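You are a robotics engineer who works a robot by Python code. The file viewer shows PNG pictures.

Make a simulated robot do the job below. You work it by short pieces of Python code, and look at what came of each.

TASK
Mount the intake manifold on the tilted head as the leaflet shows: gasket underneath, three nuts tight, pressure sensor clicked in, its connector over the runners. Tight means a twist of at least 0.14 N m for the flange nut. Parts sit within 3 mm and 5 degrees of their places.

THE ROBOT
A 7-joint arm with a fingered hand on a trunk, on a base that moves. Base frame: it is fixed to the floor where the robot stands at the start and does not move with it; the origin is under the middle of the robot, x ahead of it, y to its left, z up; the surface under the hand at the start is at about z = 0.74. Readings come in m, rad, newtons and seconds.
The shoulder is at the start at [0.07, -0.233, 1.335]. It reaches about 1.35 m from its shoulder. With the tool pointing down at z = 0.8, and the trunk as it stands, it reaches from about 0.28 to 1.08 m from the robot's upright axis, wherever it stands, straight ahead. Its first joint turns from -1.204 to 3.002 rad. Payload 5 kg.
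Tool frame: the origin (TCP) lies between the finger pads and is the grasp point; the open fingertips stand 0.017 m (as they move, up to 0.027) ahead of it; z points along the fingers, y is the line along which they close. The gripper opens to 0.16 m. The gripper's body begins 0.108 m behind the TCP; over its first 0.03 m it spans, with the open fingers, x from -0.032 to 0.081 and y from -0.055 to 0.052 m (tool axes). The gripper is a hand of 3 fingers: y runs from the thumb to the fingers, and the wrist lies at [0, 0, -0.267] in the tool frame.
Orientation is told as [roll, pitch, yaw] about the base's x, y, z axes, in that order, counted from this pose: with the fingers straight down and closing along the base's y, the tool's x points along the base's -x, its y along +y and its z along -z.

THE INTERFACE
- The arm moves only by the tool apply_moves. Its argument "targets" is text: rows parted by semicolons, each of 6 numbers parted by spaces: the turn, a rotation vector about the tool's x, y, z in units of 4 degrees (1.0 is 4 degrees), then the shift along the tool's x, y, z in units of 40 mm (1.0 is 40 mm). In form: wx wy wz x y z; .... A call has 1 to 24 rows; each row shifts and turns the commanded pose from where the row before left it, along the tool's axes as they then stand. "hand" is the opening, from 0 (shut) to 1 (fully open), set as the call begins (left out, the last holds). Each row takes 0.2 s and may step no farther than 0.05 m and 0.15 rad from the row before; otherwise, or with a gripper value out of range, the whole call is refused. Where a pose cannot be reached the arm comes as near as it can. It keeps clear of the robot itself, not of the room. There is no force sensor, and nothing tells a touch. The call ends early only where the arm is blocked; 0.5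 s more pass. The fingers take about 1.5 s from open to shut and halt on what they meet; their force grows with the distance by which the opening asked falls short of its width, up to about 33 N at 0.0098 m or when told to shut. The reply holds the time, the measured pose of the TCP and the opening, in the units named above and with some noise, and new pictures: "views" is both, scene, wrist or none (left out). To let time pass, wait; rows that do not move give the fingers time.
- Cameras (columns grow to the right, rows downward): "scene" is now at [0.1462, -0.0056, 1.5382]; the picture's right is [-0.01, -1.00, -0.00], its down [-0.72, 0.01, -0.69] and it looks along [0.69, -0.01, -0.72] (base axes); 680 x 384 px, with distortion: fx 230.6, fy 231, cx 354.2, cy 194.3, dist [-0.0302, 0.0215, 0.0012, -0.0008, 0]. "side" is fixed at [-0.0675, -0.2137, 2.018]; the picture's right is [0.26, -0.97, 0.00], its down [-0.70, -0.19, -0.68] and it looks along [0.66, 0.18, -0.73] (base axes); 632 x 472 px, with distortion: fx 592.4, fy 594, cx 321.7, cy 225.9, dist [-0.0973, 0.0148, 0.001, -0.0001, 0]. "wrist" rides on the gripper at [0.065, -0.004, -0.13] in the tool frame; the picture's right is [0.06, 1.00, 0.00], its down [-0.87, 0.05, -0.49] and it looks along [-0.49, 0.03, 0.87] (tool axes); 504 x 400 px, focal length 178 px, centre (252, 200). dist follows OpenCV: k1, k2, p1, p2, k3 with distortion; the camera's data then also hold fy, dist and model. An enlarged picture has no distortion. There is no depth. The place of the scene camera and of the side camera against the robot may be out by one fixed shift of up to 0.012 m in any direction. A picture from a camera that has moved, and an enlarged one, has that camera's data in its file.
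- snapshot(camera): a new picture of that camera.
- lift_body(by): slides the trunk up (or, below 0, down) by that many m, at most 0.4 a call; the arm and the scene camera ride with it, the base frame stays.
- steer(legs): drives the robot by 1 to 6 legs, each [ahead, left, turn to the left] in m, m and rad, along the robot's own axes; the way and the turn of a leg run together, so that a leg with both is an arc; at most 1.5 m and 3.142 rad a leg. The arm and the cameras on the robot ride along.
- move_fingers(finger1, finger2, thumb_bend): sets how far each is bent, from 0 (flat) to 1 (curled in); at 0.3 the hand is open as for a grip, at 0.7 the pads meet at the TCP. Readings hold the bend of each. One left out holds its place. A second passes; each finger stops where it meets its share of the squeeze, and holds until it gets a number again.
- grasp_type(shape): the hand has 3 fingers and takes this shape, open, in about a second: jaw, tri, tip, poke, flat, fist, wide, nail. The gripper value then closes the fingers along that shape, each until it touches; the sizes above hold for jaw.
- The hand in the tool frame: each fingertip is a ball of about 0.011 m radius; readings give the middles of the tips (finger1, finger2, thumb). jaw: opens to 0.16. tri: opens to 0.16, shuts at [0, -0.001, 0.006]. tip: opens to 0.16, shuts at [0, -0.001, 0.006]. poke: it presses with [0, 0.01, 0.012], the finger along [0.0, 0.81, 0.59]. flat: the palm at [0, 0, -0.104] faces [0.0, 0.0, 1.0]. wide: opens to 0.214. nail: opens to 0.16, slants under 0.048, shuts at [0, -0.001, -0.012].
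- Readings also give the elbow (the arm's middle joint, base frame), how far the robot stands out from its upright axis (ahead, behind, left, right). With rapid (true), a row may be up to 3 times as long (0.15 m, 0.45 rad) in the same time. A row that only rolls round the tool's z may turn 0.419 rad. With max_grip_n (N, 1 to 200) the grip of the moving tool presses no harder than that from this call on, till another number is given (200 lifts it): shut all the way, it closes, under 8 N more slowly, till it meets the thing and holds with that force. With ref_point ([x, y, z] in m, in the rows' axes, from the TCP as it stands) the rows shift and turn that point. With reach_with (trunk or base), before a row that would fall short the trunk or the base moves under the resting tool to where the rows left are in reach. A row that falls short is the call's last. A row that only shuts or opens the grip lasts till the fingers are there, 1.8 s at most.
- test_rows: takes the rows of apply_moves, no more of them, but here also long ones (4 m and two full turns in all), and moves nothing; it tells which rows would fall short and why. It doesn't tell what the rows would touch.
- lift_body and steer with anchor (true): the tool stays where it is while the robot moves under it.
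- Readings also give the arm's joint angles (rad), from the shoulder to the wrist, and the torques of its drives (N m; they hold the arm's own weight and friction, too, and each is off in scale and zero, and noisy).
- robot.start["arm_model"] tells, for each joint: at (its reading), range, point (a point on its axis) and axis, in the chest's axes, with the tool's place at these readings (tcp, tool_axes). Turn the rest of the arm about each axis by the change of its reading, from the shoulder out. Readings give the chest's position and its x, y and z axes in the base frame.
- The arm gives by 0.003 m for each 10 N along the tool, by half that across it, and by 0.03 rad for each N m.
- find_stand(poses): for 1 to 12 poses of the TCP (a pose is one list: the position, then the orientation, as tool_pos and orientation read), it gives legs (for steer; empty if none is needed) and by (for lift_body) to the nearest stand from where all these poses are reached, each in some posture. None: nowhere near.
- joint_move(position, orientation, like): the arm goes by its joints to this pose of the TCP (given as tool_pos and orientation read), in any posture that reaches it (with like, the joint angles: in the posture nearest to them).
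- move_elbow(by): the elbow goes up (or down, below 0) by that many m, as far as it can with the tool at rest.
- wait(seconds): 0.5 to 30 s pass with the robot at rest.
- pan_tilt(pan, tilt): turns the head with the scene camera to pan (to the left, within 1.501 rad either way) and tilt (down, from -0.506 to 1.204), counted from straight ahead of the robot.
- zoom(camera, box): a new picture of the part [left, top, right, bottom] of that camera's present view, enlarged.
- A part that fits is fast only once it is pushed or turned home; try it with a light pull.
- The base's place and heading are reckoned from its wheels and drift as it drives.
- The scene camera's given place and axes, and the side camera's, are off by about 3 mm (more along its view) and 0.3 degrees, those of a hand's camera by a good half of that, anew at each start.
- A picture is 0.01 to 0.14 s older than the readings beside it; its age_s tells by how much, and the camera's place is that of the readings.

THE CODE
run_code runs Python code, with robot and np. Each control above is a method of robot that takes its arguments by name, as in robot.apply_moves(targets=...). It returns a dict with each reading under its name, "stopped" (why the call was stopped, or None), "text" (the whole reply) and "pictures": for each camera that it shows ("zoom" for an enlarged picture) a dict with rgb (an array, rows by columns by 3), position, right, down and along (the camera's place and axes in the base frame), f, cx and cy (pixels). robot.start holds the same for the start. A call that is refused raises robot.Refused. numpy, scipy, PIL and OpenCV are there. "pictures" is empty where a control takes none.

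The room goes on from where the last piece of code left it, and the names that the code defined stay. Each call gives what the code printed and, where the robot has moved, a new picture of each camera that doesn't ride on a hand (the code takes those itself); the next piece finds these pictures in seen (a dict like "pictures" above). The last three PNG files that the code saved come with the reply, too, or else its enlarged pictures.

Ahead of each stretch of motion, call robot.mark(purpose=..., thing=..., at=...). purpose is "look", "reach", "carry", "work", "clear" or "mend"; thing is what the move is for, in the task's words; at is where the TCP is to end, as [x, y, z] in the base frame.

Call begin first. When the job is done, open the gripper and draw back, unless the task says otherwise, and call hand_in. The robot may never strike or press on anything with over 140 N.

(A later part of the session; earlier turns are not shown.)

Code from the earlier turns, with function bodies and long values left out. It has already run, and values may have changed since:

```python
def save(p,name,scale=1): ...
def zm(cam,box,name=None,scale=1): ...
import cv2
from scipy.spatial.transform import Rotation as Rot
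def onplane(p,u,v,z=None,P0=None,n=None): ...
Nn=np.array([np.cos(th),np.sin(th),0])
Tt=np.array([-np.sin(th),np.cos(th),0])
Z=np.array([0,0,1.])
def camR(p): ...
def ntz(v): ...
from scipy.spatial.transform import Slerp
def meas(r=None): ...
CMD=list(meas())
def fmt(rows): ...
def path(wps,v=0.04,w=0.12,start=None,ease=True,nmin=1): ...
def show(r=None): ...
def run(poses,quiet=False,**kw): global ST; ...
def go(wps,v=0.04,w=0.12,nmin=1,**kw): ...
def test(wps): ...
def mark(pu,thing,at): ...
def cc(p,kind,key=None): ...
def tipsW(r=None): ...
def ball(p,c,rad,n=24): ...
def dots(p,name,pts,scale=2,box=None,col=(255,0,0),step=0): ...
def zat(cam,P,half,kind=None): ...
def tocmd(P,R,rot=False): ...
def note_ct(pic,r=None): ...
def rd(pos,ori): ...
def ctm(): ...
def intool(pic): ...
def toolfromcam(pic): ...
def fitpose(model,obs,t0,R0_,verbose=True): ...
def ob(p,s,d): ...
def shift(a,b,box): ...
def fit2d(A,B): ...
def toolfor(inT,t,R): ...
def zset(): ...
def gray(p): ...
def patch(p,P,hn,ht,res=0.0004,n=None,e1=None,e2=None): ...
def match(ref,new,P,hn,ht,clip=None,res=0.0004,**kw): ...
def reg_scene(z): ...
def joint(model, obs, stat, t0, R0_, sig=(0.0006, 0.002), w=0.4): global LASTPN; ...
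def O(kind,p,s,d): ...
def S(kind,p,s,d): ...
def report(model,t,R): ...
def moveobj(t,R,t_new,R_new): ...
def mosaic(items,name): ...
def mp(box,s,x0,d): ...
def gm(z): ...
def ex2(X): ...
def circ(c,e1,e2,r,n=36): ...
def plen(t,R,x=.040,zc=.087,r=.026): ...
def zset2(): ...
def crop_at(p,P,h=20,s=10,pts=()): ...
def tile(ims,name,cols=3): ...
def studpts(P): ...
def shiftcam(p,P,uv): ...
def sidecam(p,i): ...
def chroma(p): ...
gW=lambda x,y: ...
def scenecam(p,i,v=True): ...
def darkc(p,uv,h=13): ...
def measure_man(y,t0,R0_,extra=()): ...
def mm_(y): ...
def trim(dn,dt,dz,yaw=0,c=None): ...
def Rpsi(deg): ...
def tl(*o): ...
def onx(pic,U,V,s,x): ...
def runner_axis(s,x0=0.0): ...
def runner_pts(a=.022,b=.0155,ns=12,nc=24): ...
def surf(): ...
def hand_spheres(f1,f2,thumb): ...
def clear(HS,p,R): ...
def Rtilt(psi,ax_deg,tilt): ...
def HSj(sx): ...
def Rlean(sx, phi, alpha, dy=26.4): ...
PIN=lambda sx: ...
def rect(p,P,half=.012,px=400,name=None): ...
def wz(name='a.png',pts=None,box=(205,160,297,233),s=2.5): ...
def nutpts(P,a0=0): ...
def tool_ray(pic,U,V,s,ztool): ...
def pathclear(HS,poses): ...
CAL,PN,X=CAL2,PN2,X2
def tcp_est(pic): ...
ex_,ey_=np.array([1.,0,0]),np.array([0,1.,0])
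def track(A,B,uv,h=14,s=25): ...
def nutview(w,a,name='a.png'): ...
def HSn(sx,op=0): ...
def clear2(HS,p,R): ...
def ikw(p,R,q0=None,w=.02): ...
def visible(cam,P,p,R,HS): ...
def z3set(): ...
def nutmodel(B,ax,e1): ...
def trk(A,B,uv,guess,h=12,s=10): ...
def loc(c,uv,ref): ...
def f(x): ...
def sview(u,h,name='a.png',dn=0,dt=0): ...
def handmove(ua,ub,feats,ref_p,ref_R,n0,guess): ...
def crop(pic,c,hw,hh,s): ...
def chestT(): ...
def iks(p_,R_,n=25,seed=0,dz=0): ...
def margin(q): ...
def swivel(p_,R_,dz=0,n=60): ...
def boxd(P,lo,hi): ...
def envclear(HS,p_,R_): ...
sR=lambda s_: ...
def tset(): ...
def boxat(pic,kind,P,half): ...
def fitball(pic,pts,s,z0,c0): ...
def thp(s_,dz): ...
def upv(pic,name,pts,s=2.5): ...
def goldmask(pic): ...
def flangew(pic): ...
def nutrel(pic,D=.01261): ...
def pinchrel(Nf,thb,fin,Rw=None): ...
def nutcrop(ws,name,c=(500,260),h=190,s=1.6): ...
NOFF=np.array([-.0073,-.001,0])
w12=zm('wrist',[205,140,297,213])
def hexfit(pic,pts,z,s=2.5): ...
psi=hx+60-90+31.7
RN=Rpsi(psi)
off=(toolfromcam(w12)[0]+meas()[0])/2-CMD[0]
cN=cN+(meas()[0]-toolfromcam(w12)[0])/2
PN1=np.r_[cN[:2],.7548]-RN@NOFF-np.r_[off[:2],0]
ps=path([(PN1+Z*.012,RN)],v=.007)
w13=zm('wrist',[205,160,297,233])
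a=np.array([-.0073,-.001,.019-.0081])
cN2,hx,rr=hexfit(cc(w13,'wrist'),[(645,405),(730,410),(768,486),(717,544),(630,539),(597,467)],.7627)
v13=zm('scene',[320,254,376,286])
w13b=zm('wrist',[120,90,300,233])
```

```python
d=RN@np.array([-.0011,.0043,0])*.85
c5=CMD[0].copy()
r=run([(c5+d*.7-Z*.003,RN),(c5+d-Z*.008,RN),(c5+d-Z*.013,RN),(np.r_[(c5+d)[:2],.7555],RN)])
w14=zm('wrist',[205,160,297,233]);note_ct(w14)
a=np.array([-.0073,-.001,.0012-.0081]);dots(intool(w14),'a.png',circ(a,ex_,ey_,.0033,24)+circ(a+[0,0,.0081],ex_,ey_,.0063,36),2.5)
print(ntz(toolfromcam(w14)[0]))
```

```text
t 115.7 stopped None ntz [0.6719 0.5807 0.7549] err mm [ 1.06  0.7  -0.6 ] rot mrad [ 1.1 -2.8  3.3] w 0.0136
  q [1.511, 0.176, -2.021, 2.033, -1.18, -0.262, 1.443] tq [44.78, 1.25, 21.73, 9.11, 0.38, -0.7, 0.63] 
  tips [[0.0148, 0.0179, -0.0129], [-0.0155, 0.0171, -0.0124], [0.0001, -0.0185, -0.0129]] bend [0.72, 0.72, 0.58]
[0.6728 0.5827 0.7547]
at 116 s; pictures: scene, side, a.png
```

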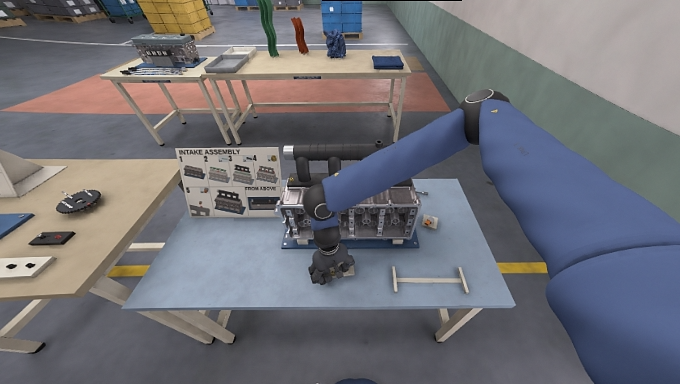

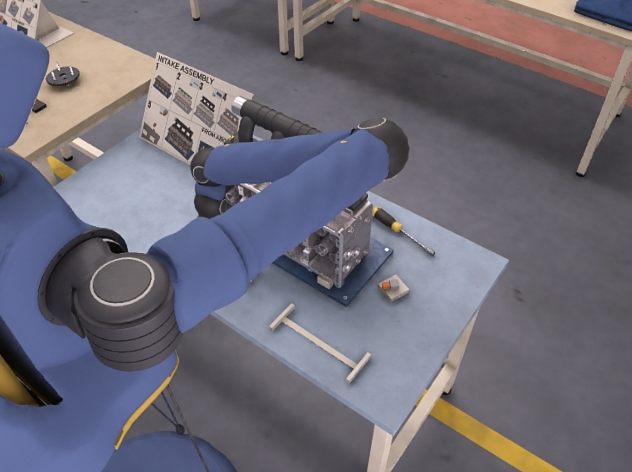

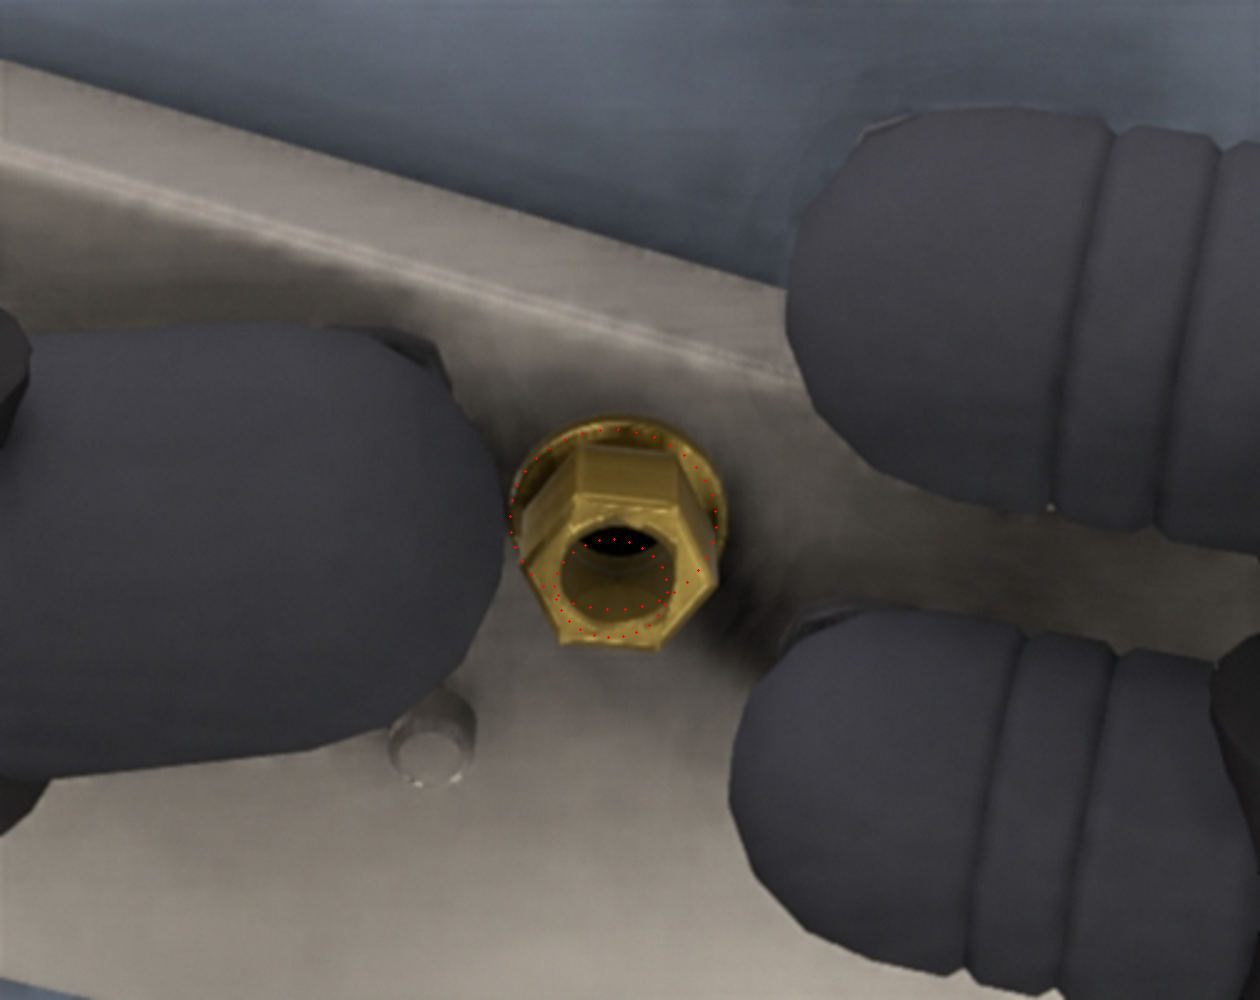

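```python
r=run([(CMD[0]+RN@np.array([.0008,0,.0005]),RN)])
w15=zm('wrist',[205,160,297,233]);print(tool_ray(w15,618,573,2.5,-.0079)*1e3, trk(w14,w15,(247,215),(0,0),40,20)[0]-np.array([247,215]))
r=run([(CMD[0].copy(),RN)],hand=0,max_grip_n=5)
w16=zm('wrist',[205,160,297,233])
c6=CMD[0].copy()
r=run([(c6+Z*.003,RN),(c6+Z*.008,RN)])
w17=zm('wrist',[205,160,297,233]);note_ct(w17)
nutcrop([w15,w16,w17],'a.png',c=(620,540),h=200,s=1.5)
```

```text
t 116.1 stopped None ntz [0.6712 0.5828 0.7575] err mm [1.03 3.05 2.5 ] rot mrad [ 2.8 -4.3  1.3] w 0.0136
  q [1.51, 0.175, -2.021, 2.035, -1.18, -0.264, 1.447] tq [44.31, 0.16, 20.64, 8.23, 0.24, -0.68, 0.58] 
  tips [[0.0148, 0.0179, -0.0129], [-0.0155, 0.0171, -0.0124], [0.0001, -0.0185, -0.0129]] bend [0.72, 0.72, 0.58]
[-5.6054 -0.6927 -7.9   ] [-4.6611  5.9906]
t 117.1 stopped None ntz [0.6713 0.5827 0.7575] err mm [1.16 2.99 2.5 ] rot mrad [ 2.8 -4.3  1.3] w 0.0017
  q [1.51, 0.175, -2.021, 2.035, -1.18, -0.264, 1.447] tq [43.33, -0.33, 21.51, 8.49, 0.16, -0.46, 0.31] 
  tips [[0.0144, 0.0089, -0.013], [-0.0149, 0.0107, -0.0118], [0.0003, -0.0127, -0.013]] bend [0.75, 0.74, 0.61]
t 118.0 stopped None ntz [0.6697 0.5803 0.7633] err mm [-0.4   0.59  0.3 ] rot mrad [ 2.8 -4.3  1.3] w 0.0
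  q [1.518, 0.178, -2.014, 2.047, -1.187, -0.257, 1.456] tq [43.48, -0.07, 20.97, 9.45, 0.26, -0.49, 0.35] 
  tips [[0.0152, 0.0083, -0.0127], [-0.0149, 0.0083, -0.0133], [-0.0002, -0.0094, -0.0152]] bend [0.75, 0.76, 0.86]
at 118 s; pictures: scene, side, a.png
```

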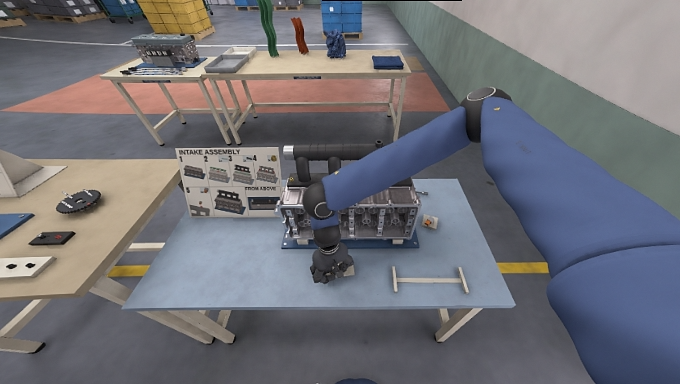

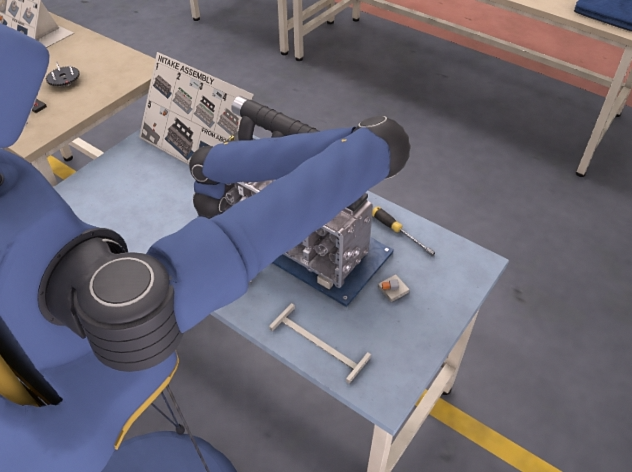

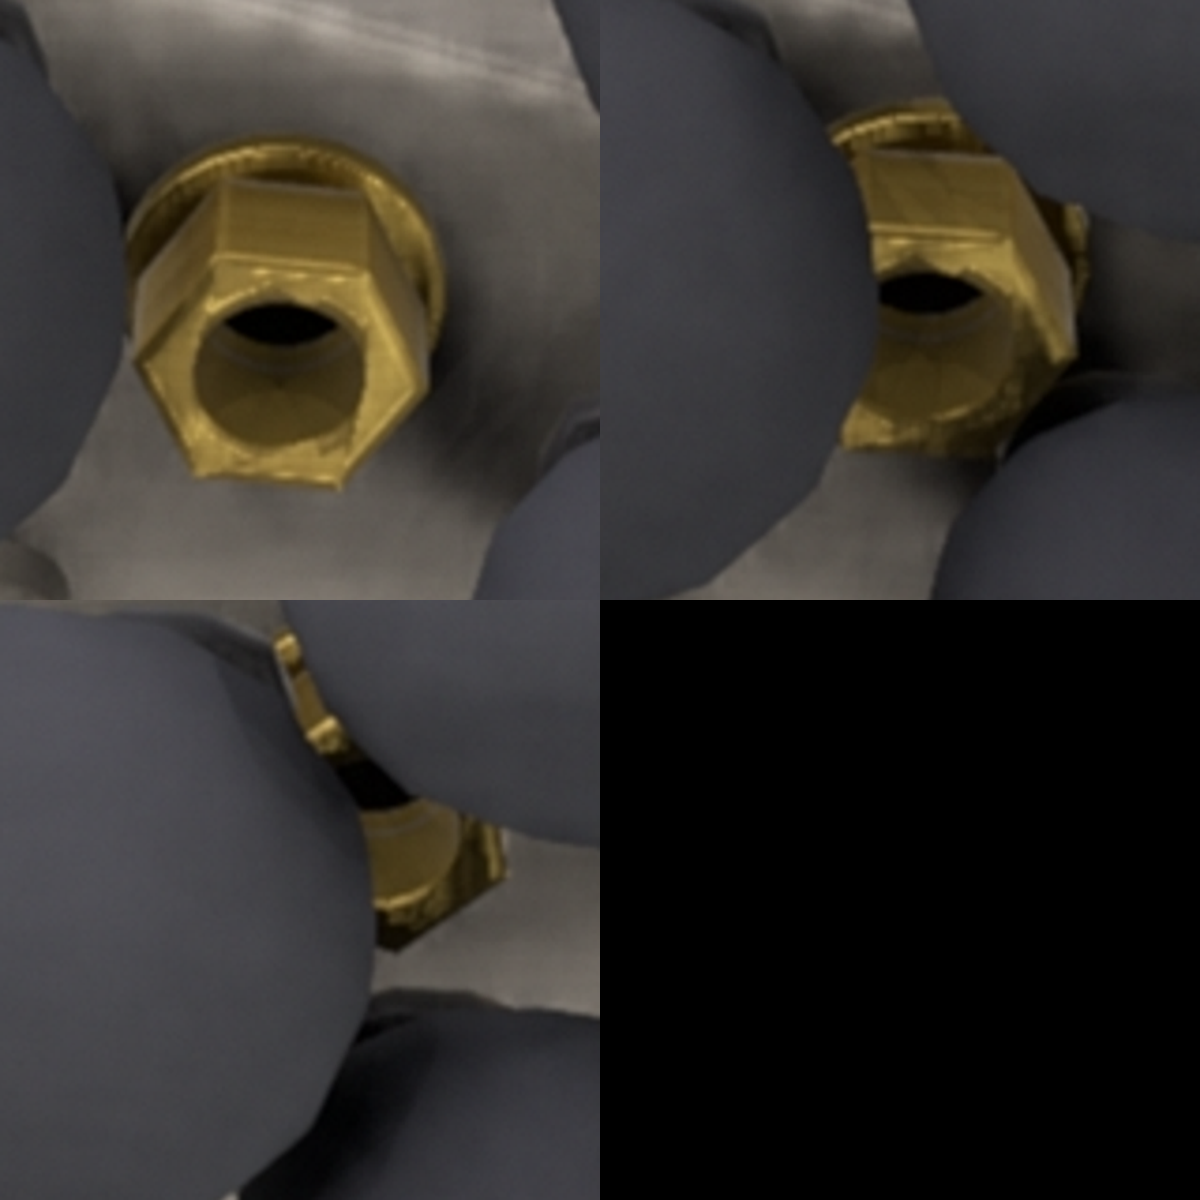

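```python
r=run([(CMD[0].copy(),RN)],hand=.085)
w18=zm('wrist',[205,160,297,233]);note_ct(w18)
zt=(toolfromcam(w18)[0][2]+meas()[0][2])/2-.7546;print(zt)
a=np.array([-.0073,-.001,zt-.0081]);dots(intool(w18),'a.png',circ(a,ex_,ey_,.0033,24)+circ(a+[0,0,.0081],ex_,ey_,.0063,36),2.5)
for nm,w in[('w13',w13),('w14',w14),('w15',w15),('w18',w18)]:
    g=cv2.resize(cv2.GaussianBlur(goldmask(w),(0,0),.6),None,fx=4,fy=4,interpolation=cv2.INTER_CUBIC);m=(g>.42).astype(np.uint8);n_,lab,st_,_=cv2.connectedComponentsWithStats(m);l=1+np.argmax(st_[1:,4])
    wd=st_[l,2]/4;print(nm,wd,'depth for 12.61',12.61*w['f']/wd,'cam z',toolfromcam(w)[0][2])
```

```text
t 118.9 stopped None ntz [0.6697 0.5804 0.7634] err mm [-0.43  0.69  0.4 ] rot mrad [ 2.8 -4.3  1.3] w 0.0125
  q [1.518, 0.178, -2.014, 2.047, -1.187, -0.257, 1.456] tq [44.29, 0.33, 20.51, 9.56, 0.14, -0.63, 0.31] 
  tips [[0.0152, 0.017, -0.0105], [-0.0151, 0.0163, -0.0119], [0.0006, -0.0176, -0.0146]] bend [0.72, 0.72, 0.57]
0.008022977974004308
w13 76.75 depth for 12.61 160.02788273615636 cam z 0.7722345472469383
w14 85.5 depth for 12.61 143.65076023391813 cam z 0.7547682286291842
w15 83.5 depth for 12.61 147.091497005988 cam z 0.7562786170126516
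w18 81.0 depth for 12.61 151.63135802469134 cam z 0.7618459559480086
at 119 s; pictures: scene, side, a.png
```

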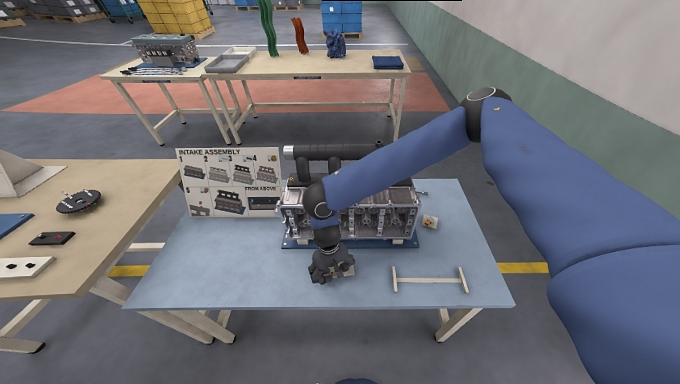

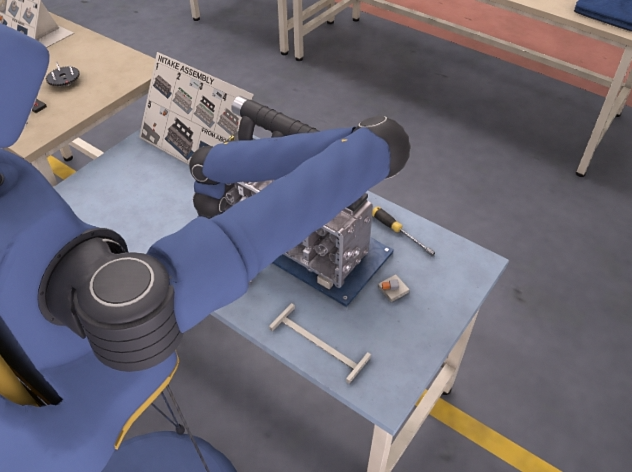

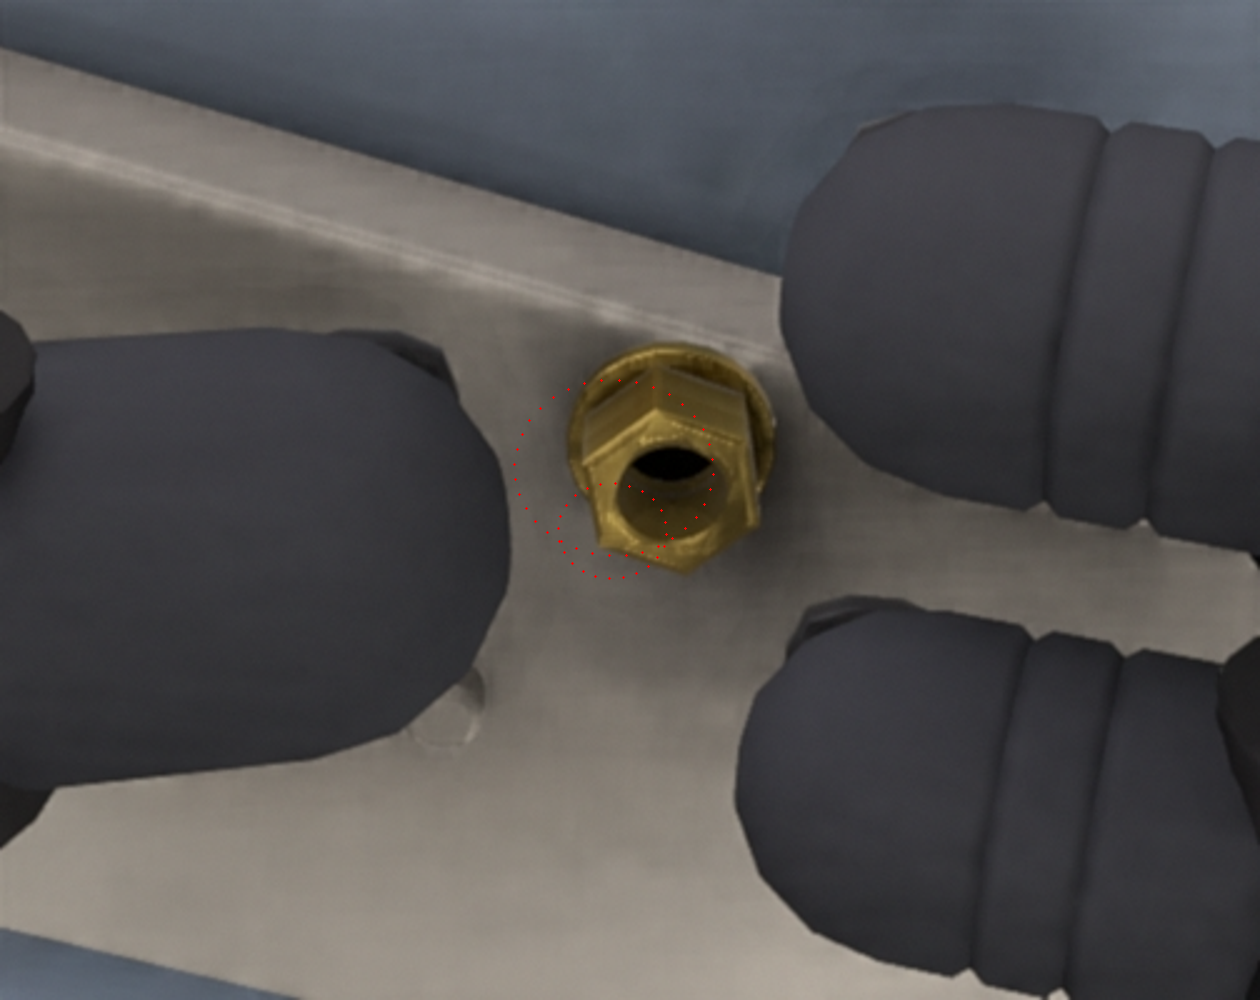

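```python
cT,hx,rr=hexfit(intool(w18),[(657,410),(747,443),(760,523),(686,573),(600,547),(583,462)],zt-.0081);print(cT*1e3)
cW,hx,rr=hexfit(cc(w18,'wrist'),[(657,410),(747,443),(760,523),(686,573),(600,547),(583,462)],.7627);print(ntz(cW),hx,rr)
psi=(hx-58.3+30)%60-30;print(psi)
RN2=Rpsi(psi);NOFF=np.array([-.0076,-.0005,0])
nW=CMD[0]+CMD[1]@cT
PN2=np.r_[(nW-RN2@NOFF)[:2],.7585]
s4=Slerp([0,1],Rot.from_matrix([RN,RN2]));c7=CMD[0].copy()
def pp(s_,z_): return (np.r_[(c7+(PN2-c7)*s_)[:2],z_],s4(s_).as_matrix())
r=run([pp(.25,.7635),pp(.6,.7635),pp(.9,.762),pp(1,.7585)])
w19=zm('wrist',[205,160,297,233]);note_ct(w19)
zt=(toolfromcam(w19)[0][2]+meas()[0][2])/2-.7546;print(zt)
a=NOFF+[0,0,zt-.0081];dots(intool(w19),'a.png',circ(a,ex_,ey_,.0033,24)+circ(a+[0,0,.0081],ex_,ey_,.0063,36),2.5)
```

```text
[-4.4796  2.4466 -0.077 ]
[0.6735 0.5854 0.7627] 4.399242907530198 0.005641322850748421
6.099242907530197
t 120.1 stopped None ntz [0.6654 0.5853 0.7587] err mm [-0.37  1.96  0.2 ] rot mrad [ 2.9  1.3 -2.9] w 0.0133
  q [1.499, 0.176, -2.002, 2.042, -1.201, -0.265, 1.737] tq [44.45, 0.38, 20.8, 9.14, 0.3, -0.64, 0.39] 
  tips [[0.0152, 0.017, -0.0105], [-0.0151, 0.0163, -0.0119], [-0.0001, -0.019, -0.013]] bend [0.72, 0.72, 0.57]
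0.003948927616074349
at 120 s; pictures: scene, side, a.png
```

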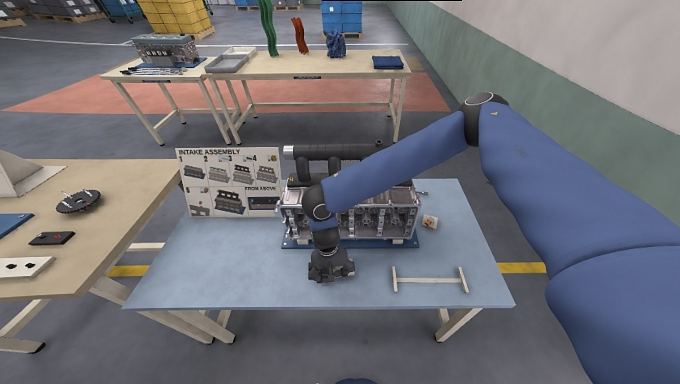

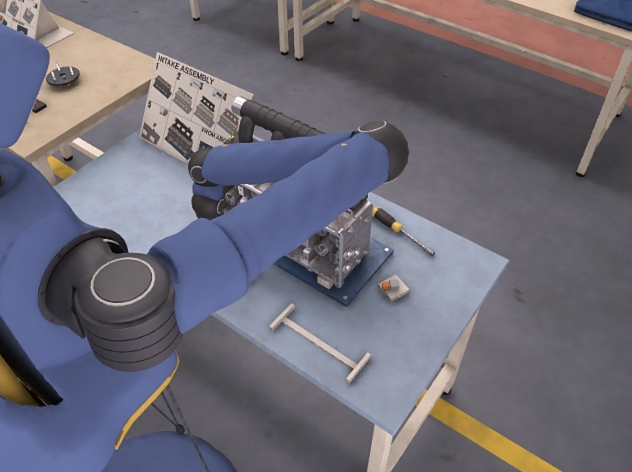

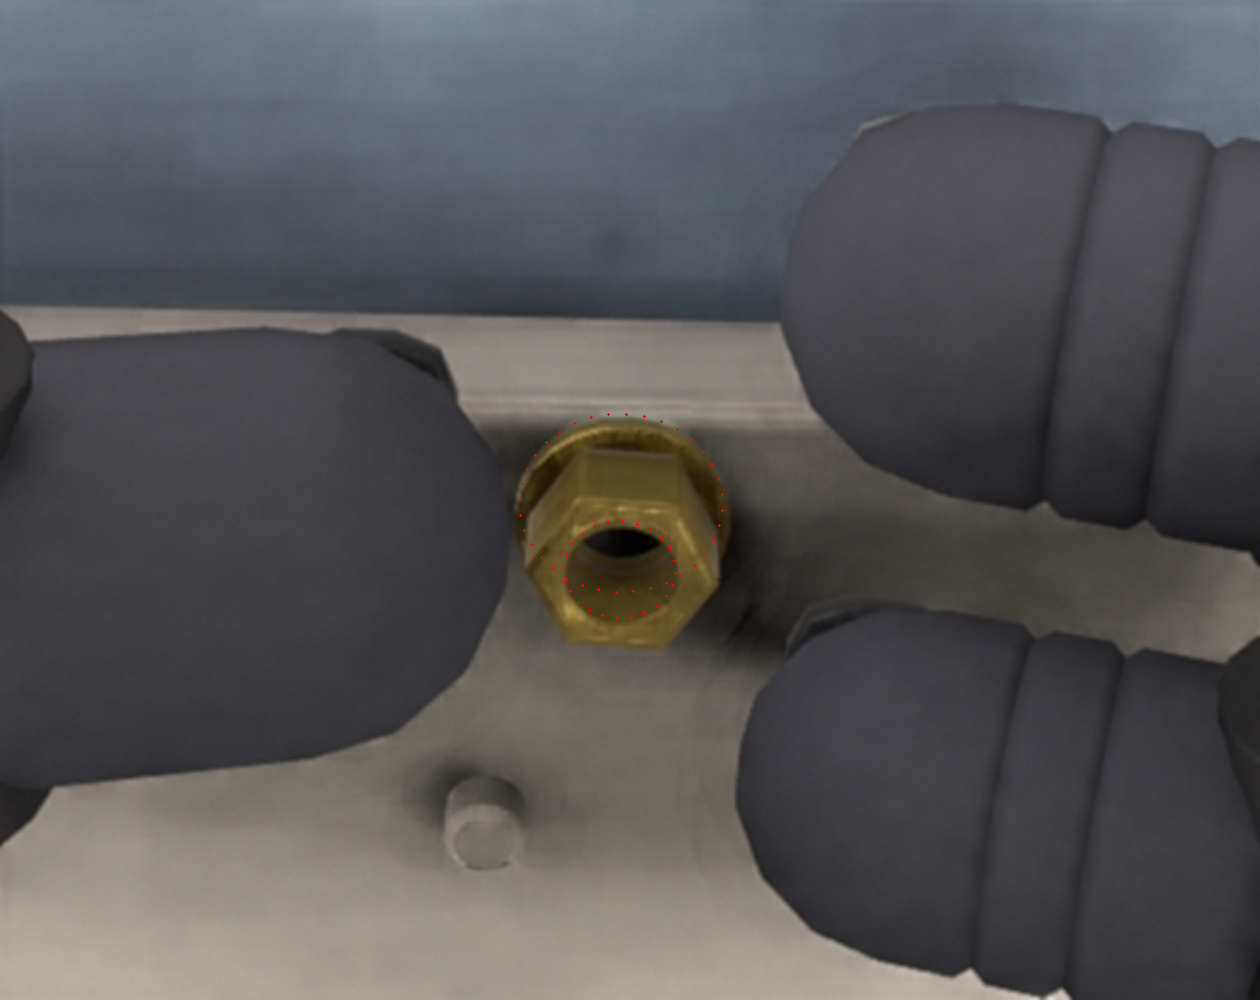

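```python
c8=CMD[0].copy()
r=run([(c8-Z*.003,RN2),(c8-Z*.0055,RN2)])
w20=zm('wrist',[205,160,297,233]);note_ct(w20)
zt=(toolfromcam(w20)[0][2]+meas()[0][2])/2-.7546;print(zt)
a=NOFF+[0,0,zt-.0081];dots(intool(w20),'a.png',circ(a,ex_,ey_,.0033,24)+circ(a+[0,0,.0081],ex_,ey_,.0063,36),2.5)
```

```text
t 120.8 stopped None ntz [0.6648 0.5831 0.7528] err mm [-0.92 -0.28 -0.2 ] rot mrad [ 3.1 -0.7 -0.9] w 0.0133
  q [1.492, 0.178, -2.005, 2.039, -1.197, -0.272, 1.73] tq [44.04, 0.23, 20.24, 9.18, 0.3, -0.66, 0.33] 
  tips [[0.0152, 0.017, -0.0105], [-0.0151, 0.0163, -0.0119], [-0.0001, -0.019, -0.013]] bend [0.72, 0.72, 0.57]
-0.001211283723815293
at 121 s; pictures: scene, side, a.png
```

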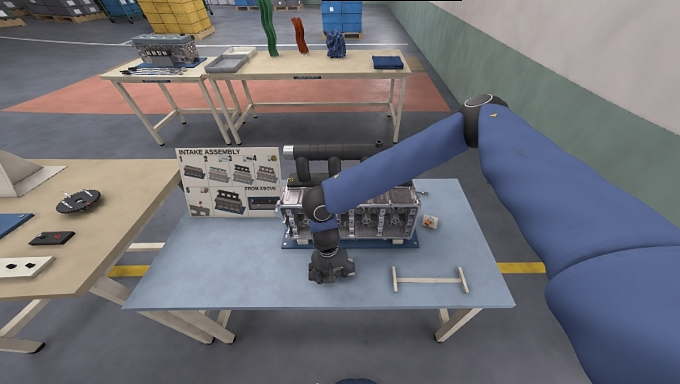

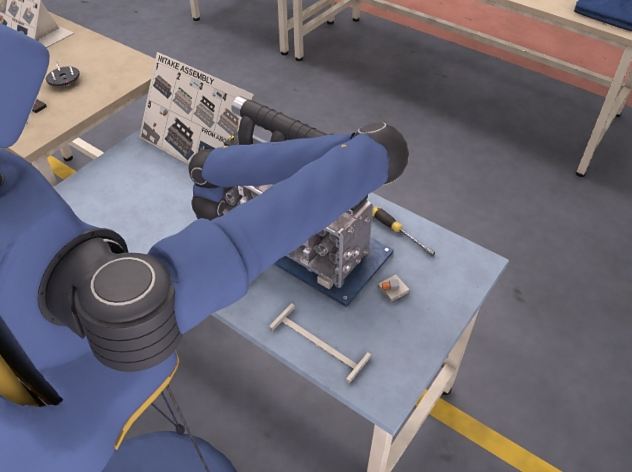

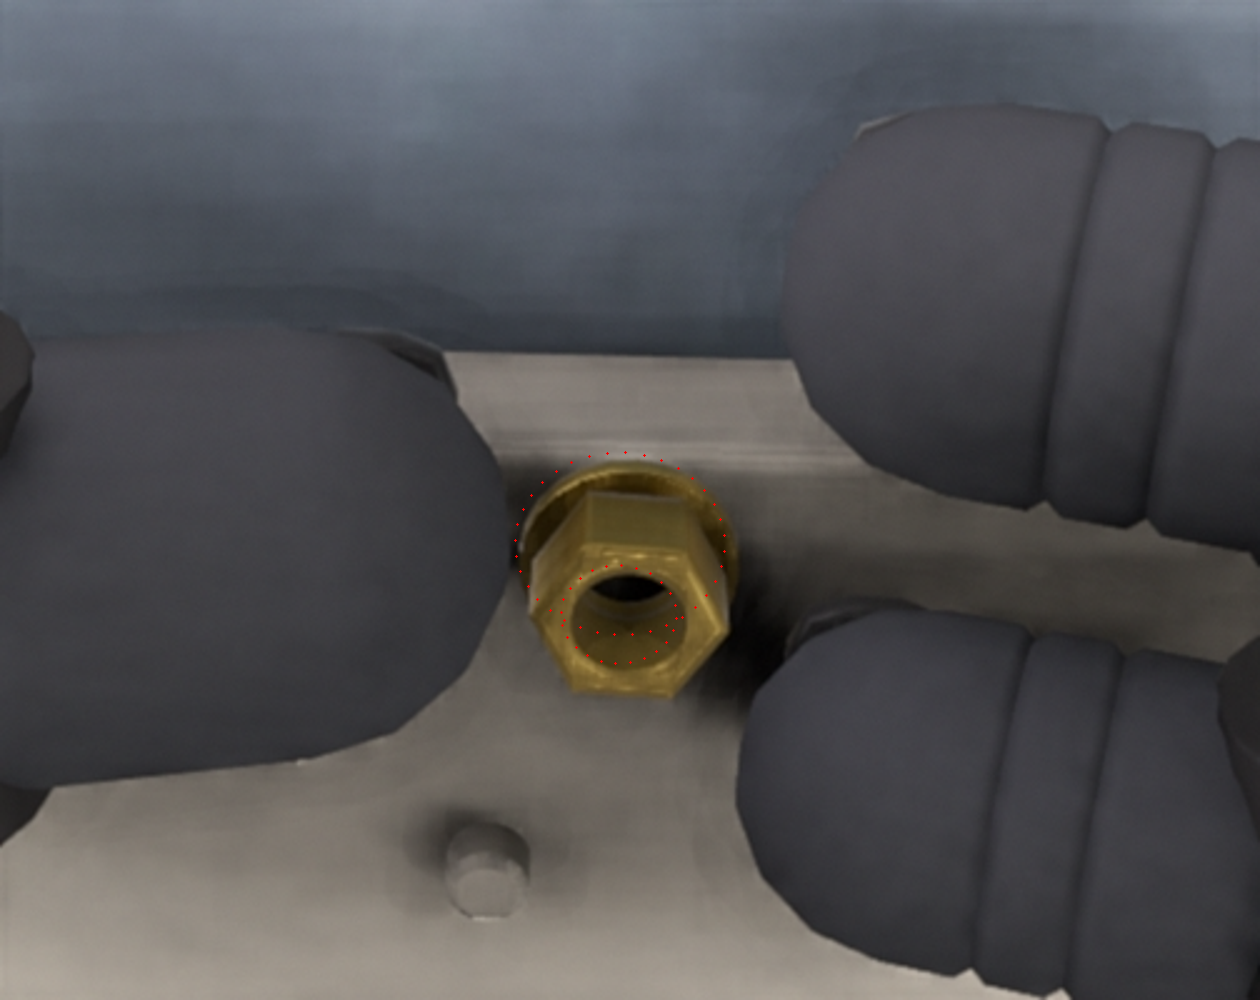

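```python
r=run([(CMD[0]-Z*.0016,RN2)])
w21=zm('wrist',[205,160,297,233]);note_ct(w21)
print(trk(w20,w21,(252,240),(0,4),40,12)[0]-np.array([252,240]),trk(w20,w21,(330,262),(0,0),16,6)[0]-np.array([330,262]),trk(w20,w21,(165,145),(0,0),16,6)[0]-np.array([165,145]))
save(w21,'a.png',2.5)
```

```text
t 121.3 stopped None ntz [0.6648 0.5849 0.7518] err mm [-0.96  1.53  0.4 ] rot mrad [ 3.1 -0.7 -0.9] w 0.0134
  q [1.491, 0.176, -2.007, 2.037, -1.196, -0.276, 1.728] tq [43.5, 0.65, 21.56, 9.8, 0.11, -0.42, 0.49] 
  tips [[0.0152, 0.017, -0.0105], [-0.0151, 0.0163, -0.0119], [0.0001, -0.0187, -0.0143]] bend [0.72, 0.72, 0.57]
[-2.0974  6.9541] [-1.0746  0.8943] [0.7104 1.2438]
at 121 s; pictures: scene, side, a.png
```

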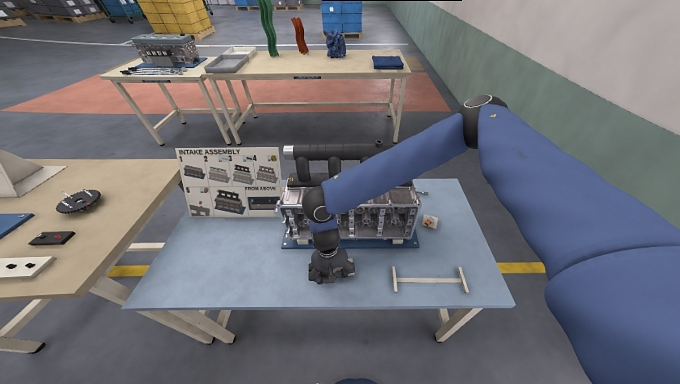

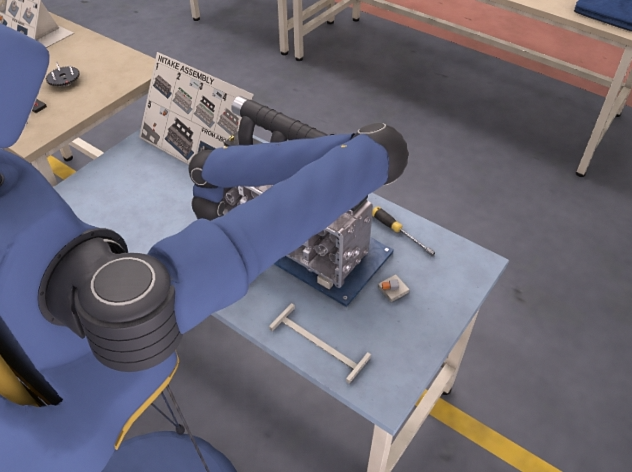

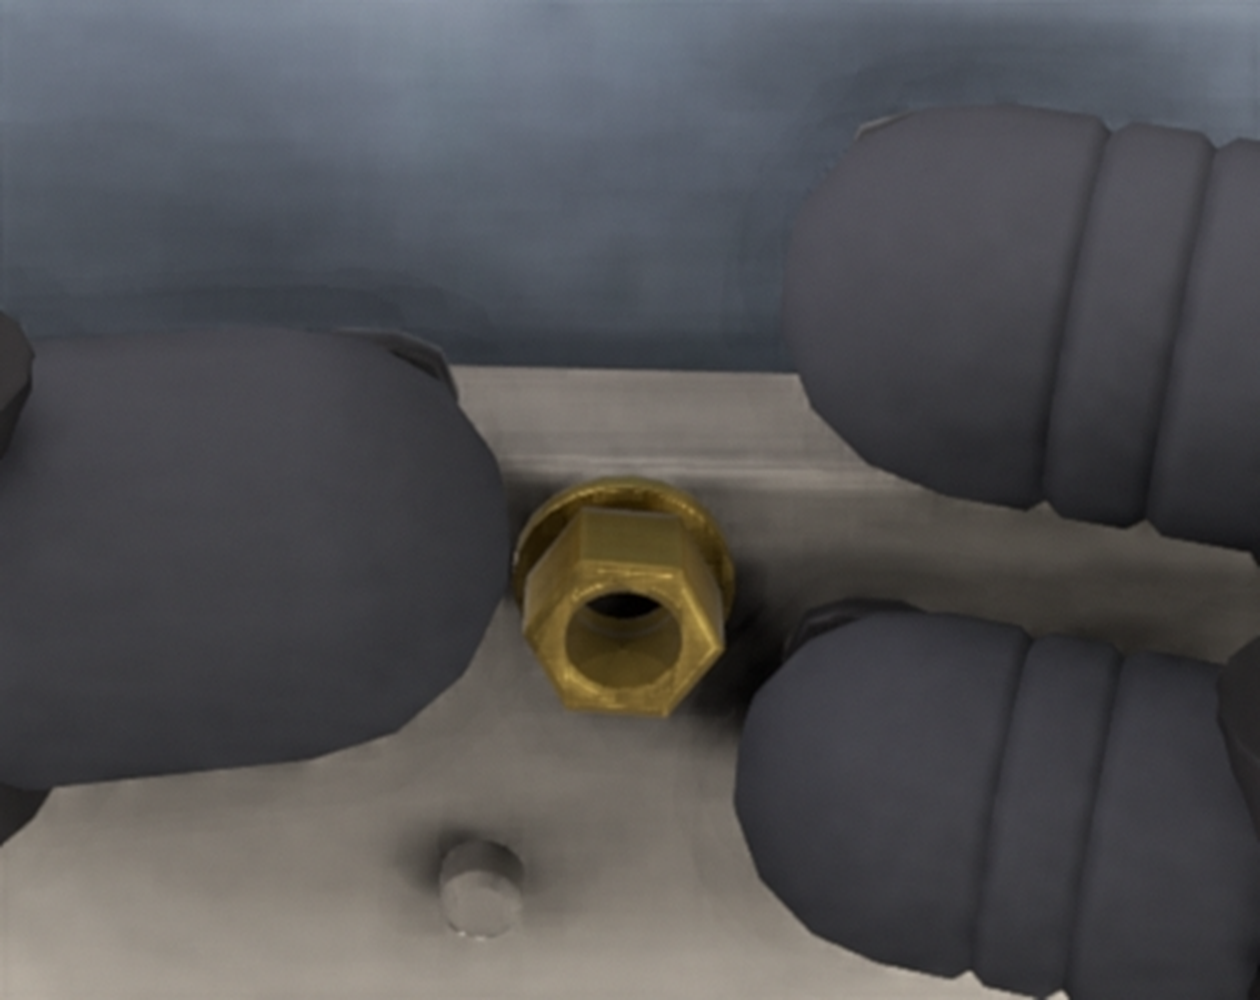

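```python
r=run([(CMD[0]-Z*.0003,RN2)],hand=0,max_grip_n=5)
w22=zm('wrist',[205,160,297,233]);note_ct(w22)
save(w22,'a.png',2.5)
```

```text
t 122.0 stopped None ntz [0.6665 0.5847 0.7529] err mm [0.73 1.31 1.8 ] rot mrad [ 5.3 -2.4  1.1] w 0.0014
  q [1.491, 0.176, -2.005, 2.037, -1.197, -0.274, 1.728] tq [42.07, 1.12, 18.5, 8.55, 0.05, -0.58, 0.32] 
  tips [[0.0152, 0.0091, -0.0113], [-0.015, 0.0133, -0.0115], [-0.0001, -0.0137, -0.012]] bend [0.74, 0.73, 0.61]
at 122 s; pictures: scene, side, a.png
```

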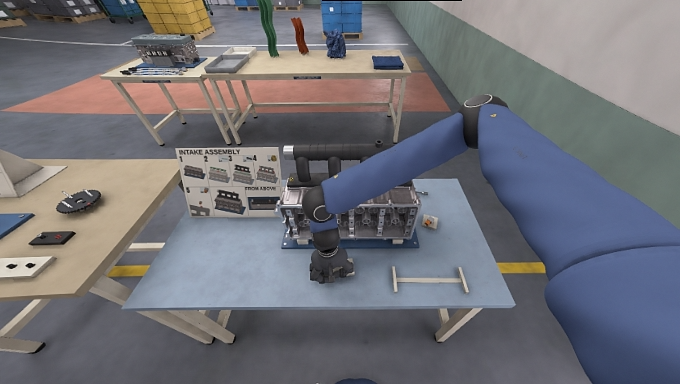

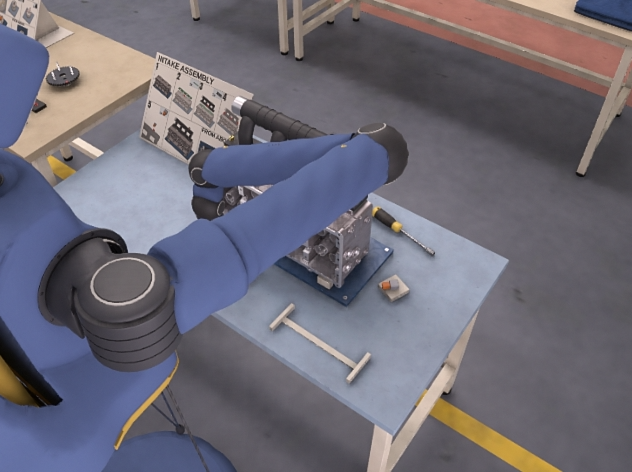

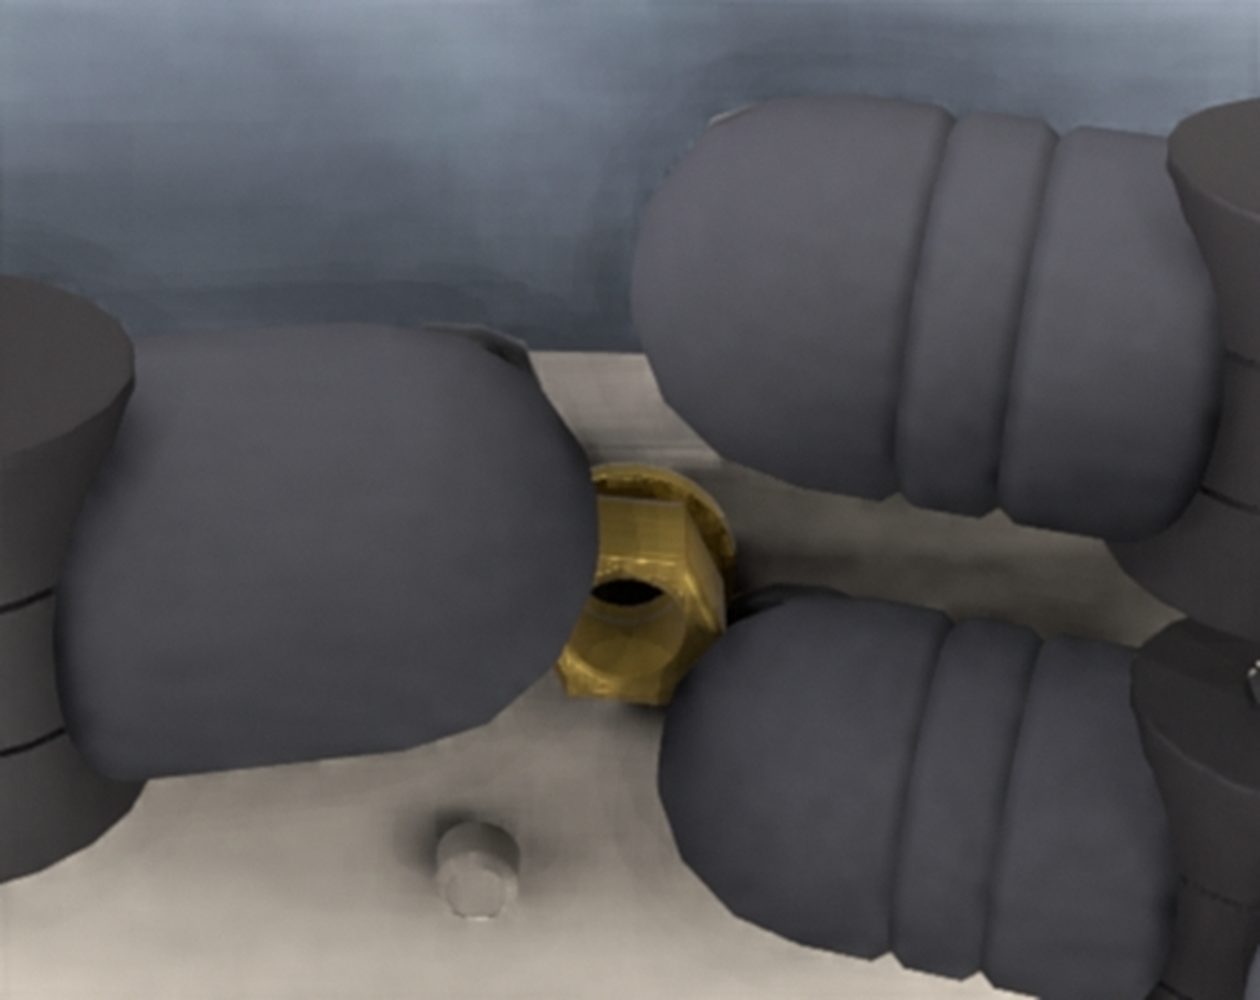

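```python
c9=CMD[0].copy()
r=run([(c9+Z*.0035,RN2),(c9+Z*.0095,RN2)])
w23=zm('wrist',[205,160,297,233]);note_ct(w23)
save(w23,'a.png',2.5)
w23b=zm('wrist',[110,90,290,233]);save(w23b,'b.png',2)
```

```text
t 122.9 stopped None ntz [0.6649 0.5855 0.7601] err mm [-0.85  2.1  -0.5 ] rot mrad [ 5.2 -1.5  1.1] w 0.0014
  q [1.499, 0.178, -1.997, 2.046, -1.204, -0.265, 1.738] tq [43.68, 0.63, 20.98, 9.02, 0.06, -0.44, 0.49] 
  tips [[0.0145, 0.0081, -0.0136], [-0.015, 0.0133, -0.0115], [0.0002, -0.0131, -0.0129]] bend [0.75, 0.73, 0.61]
at 123 s; pictures: scene, side, a.png, b.png
```

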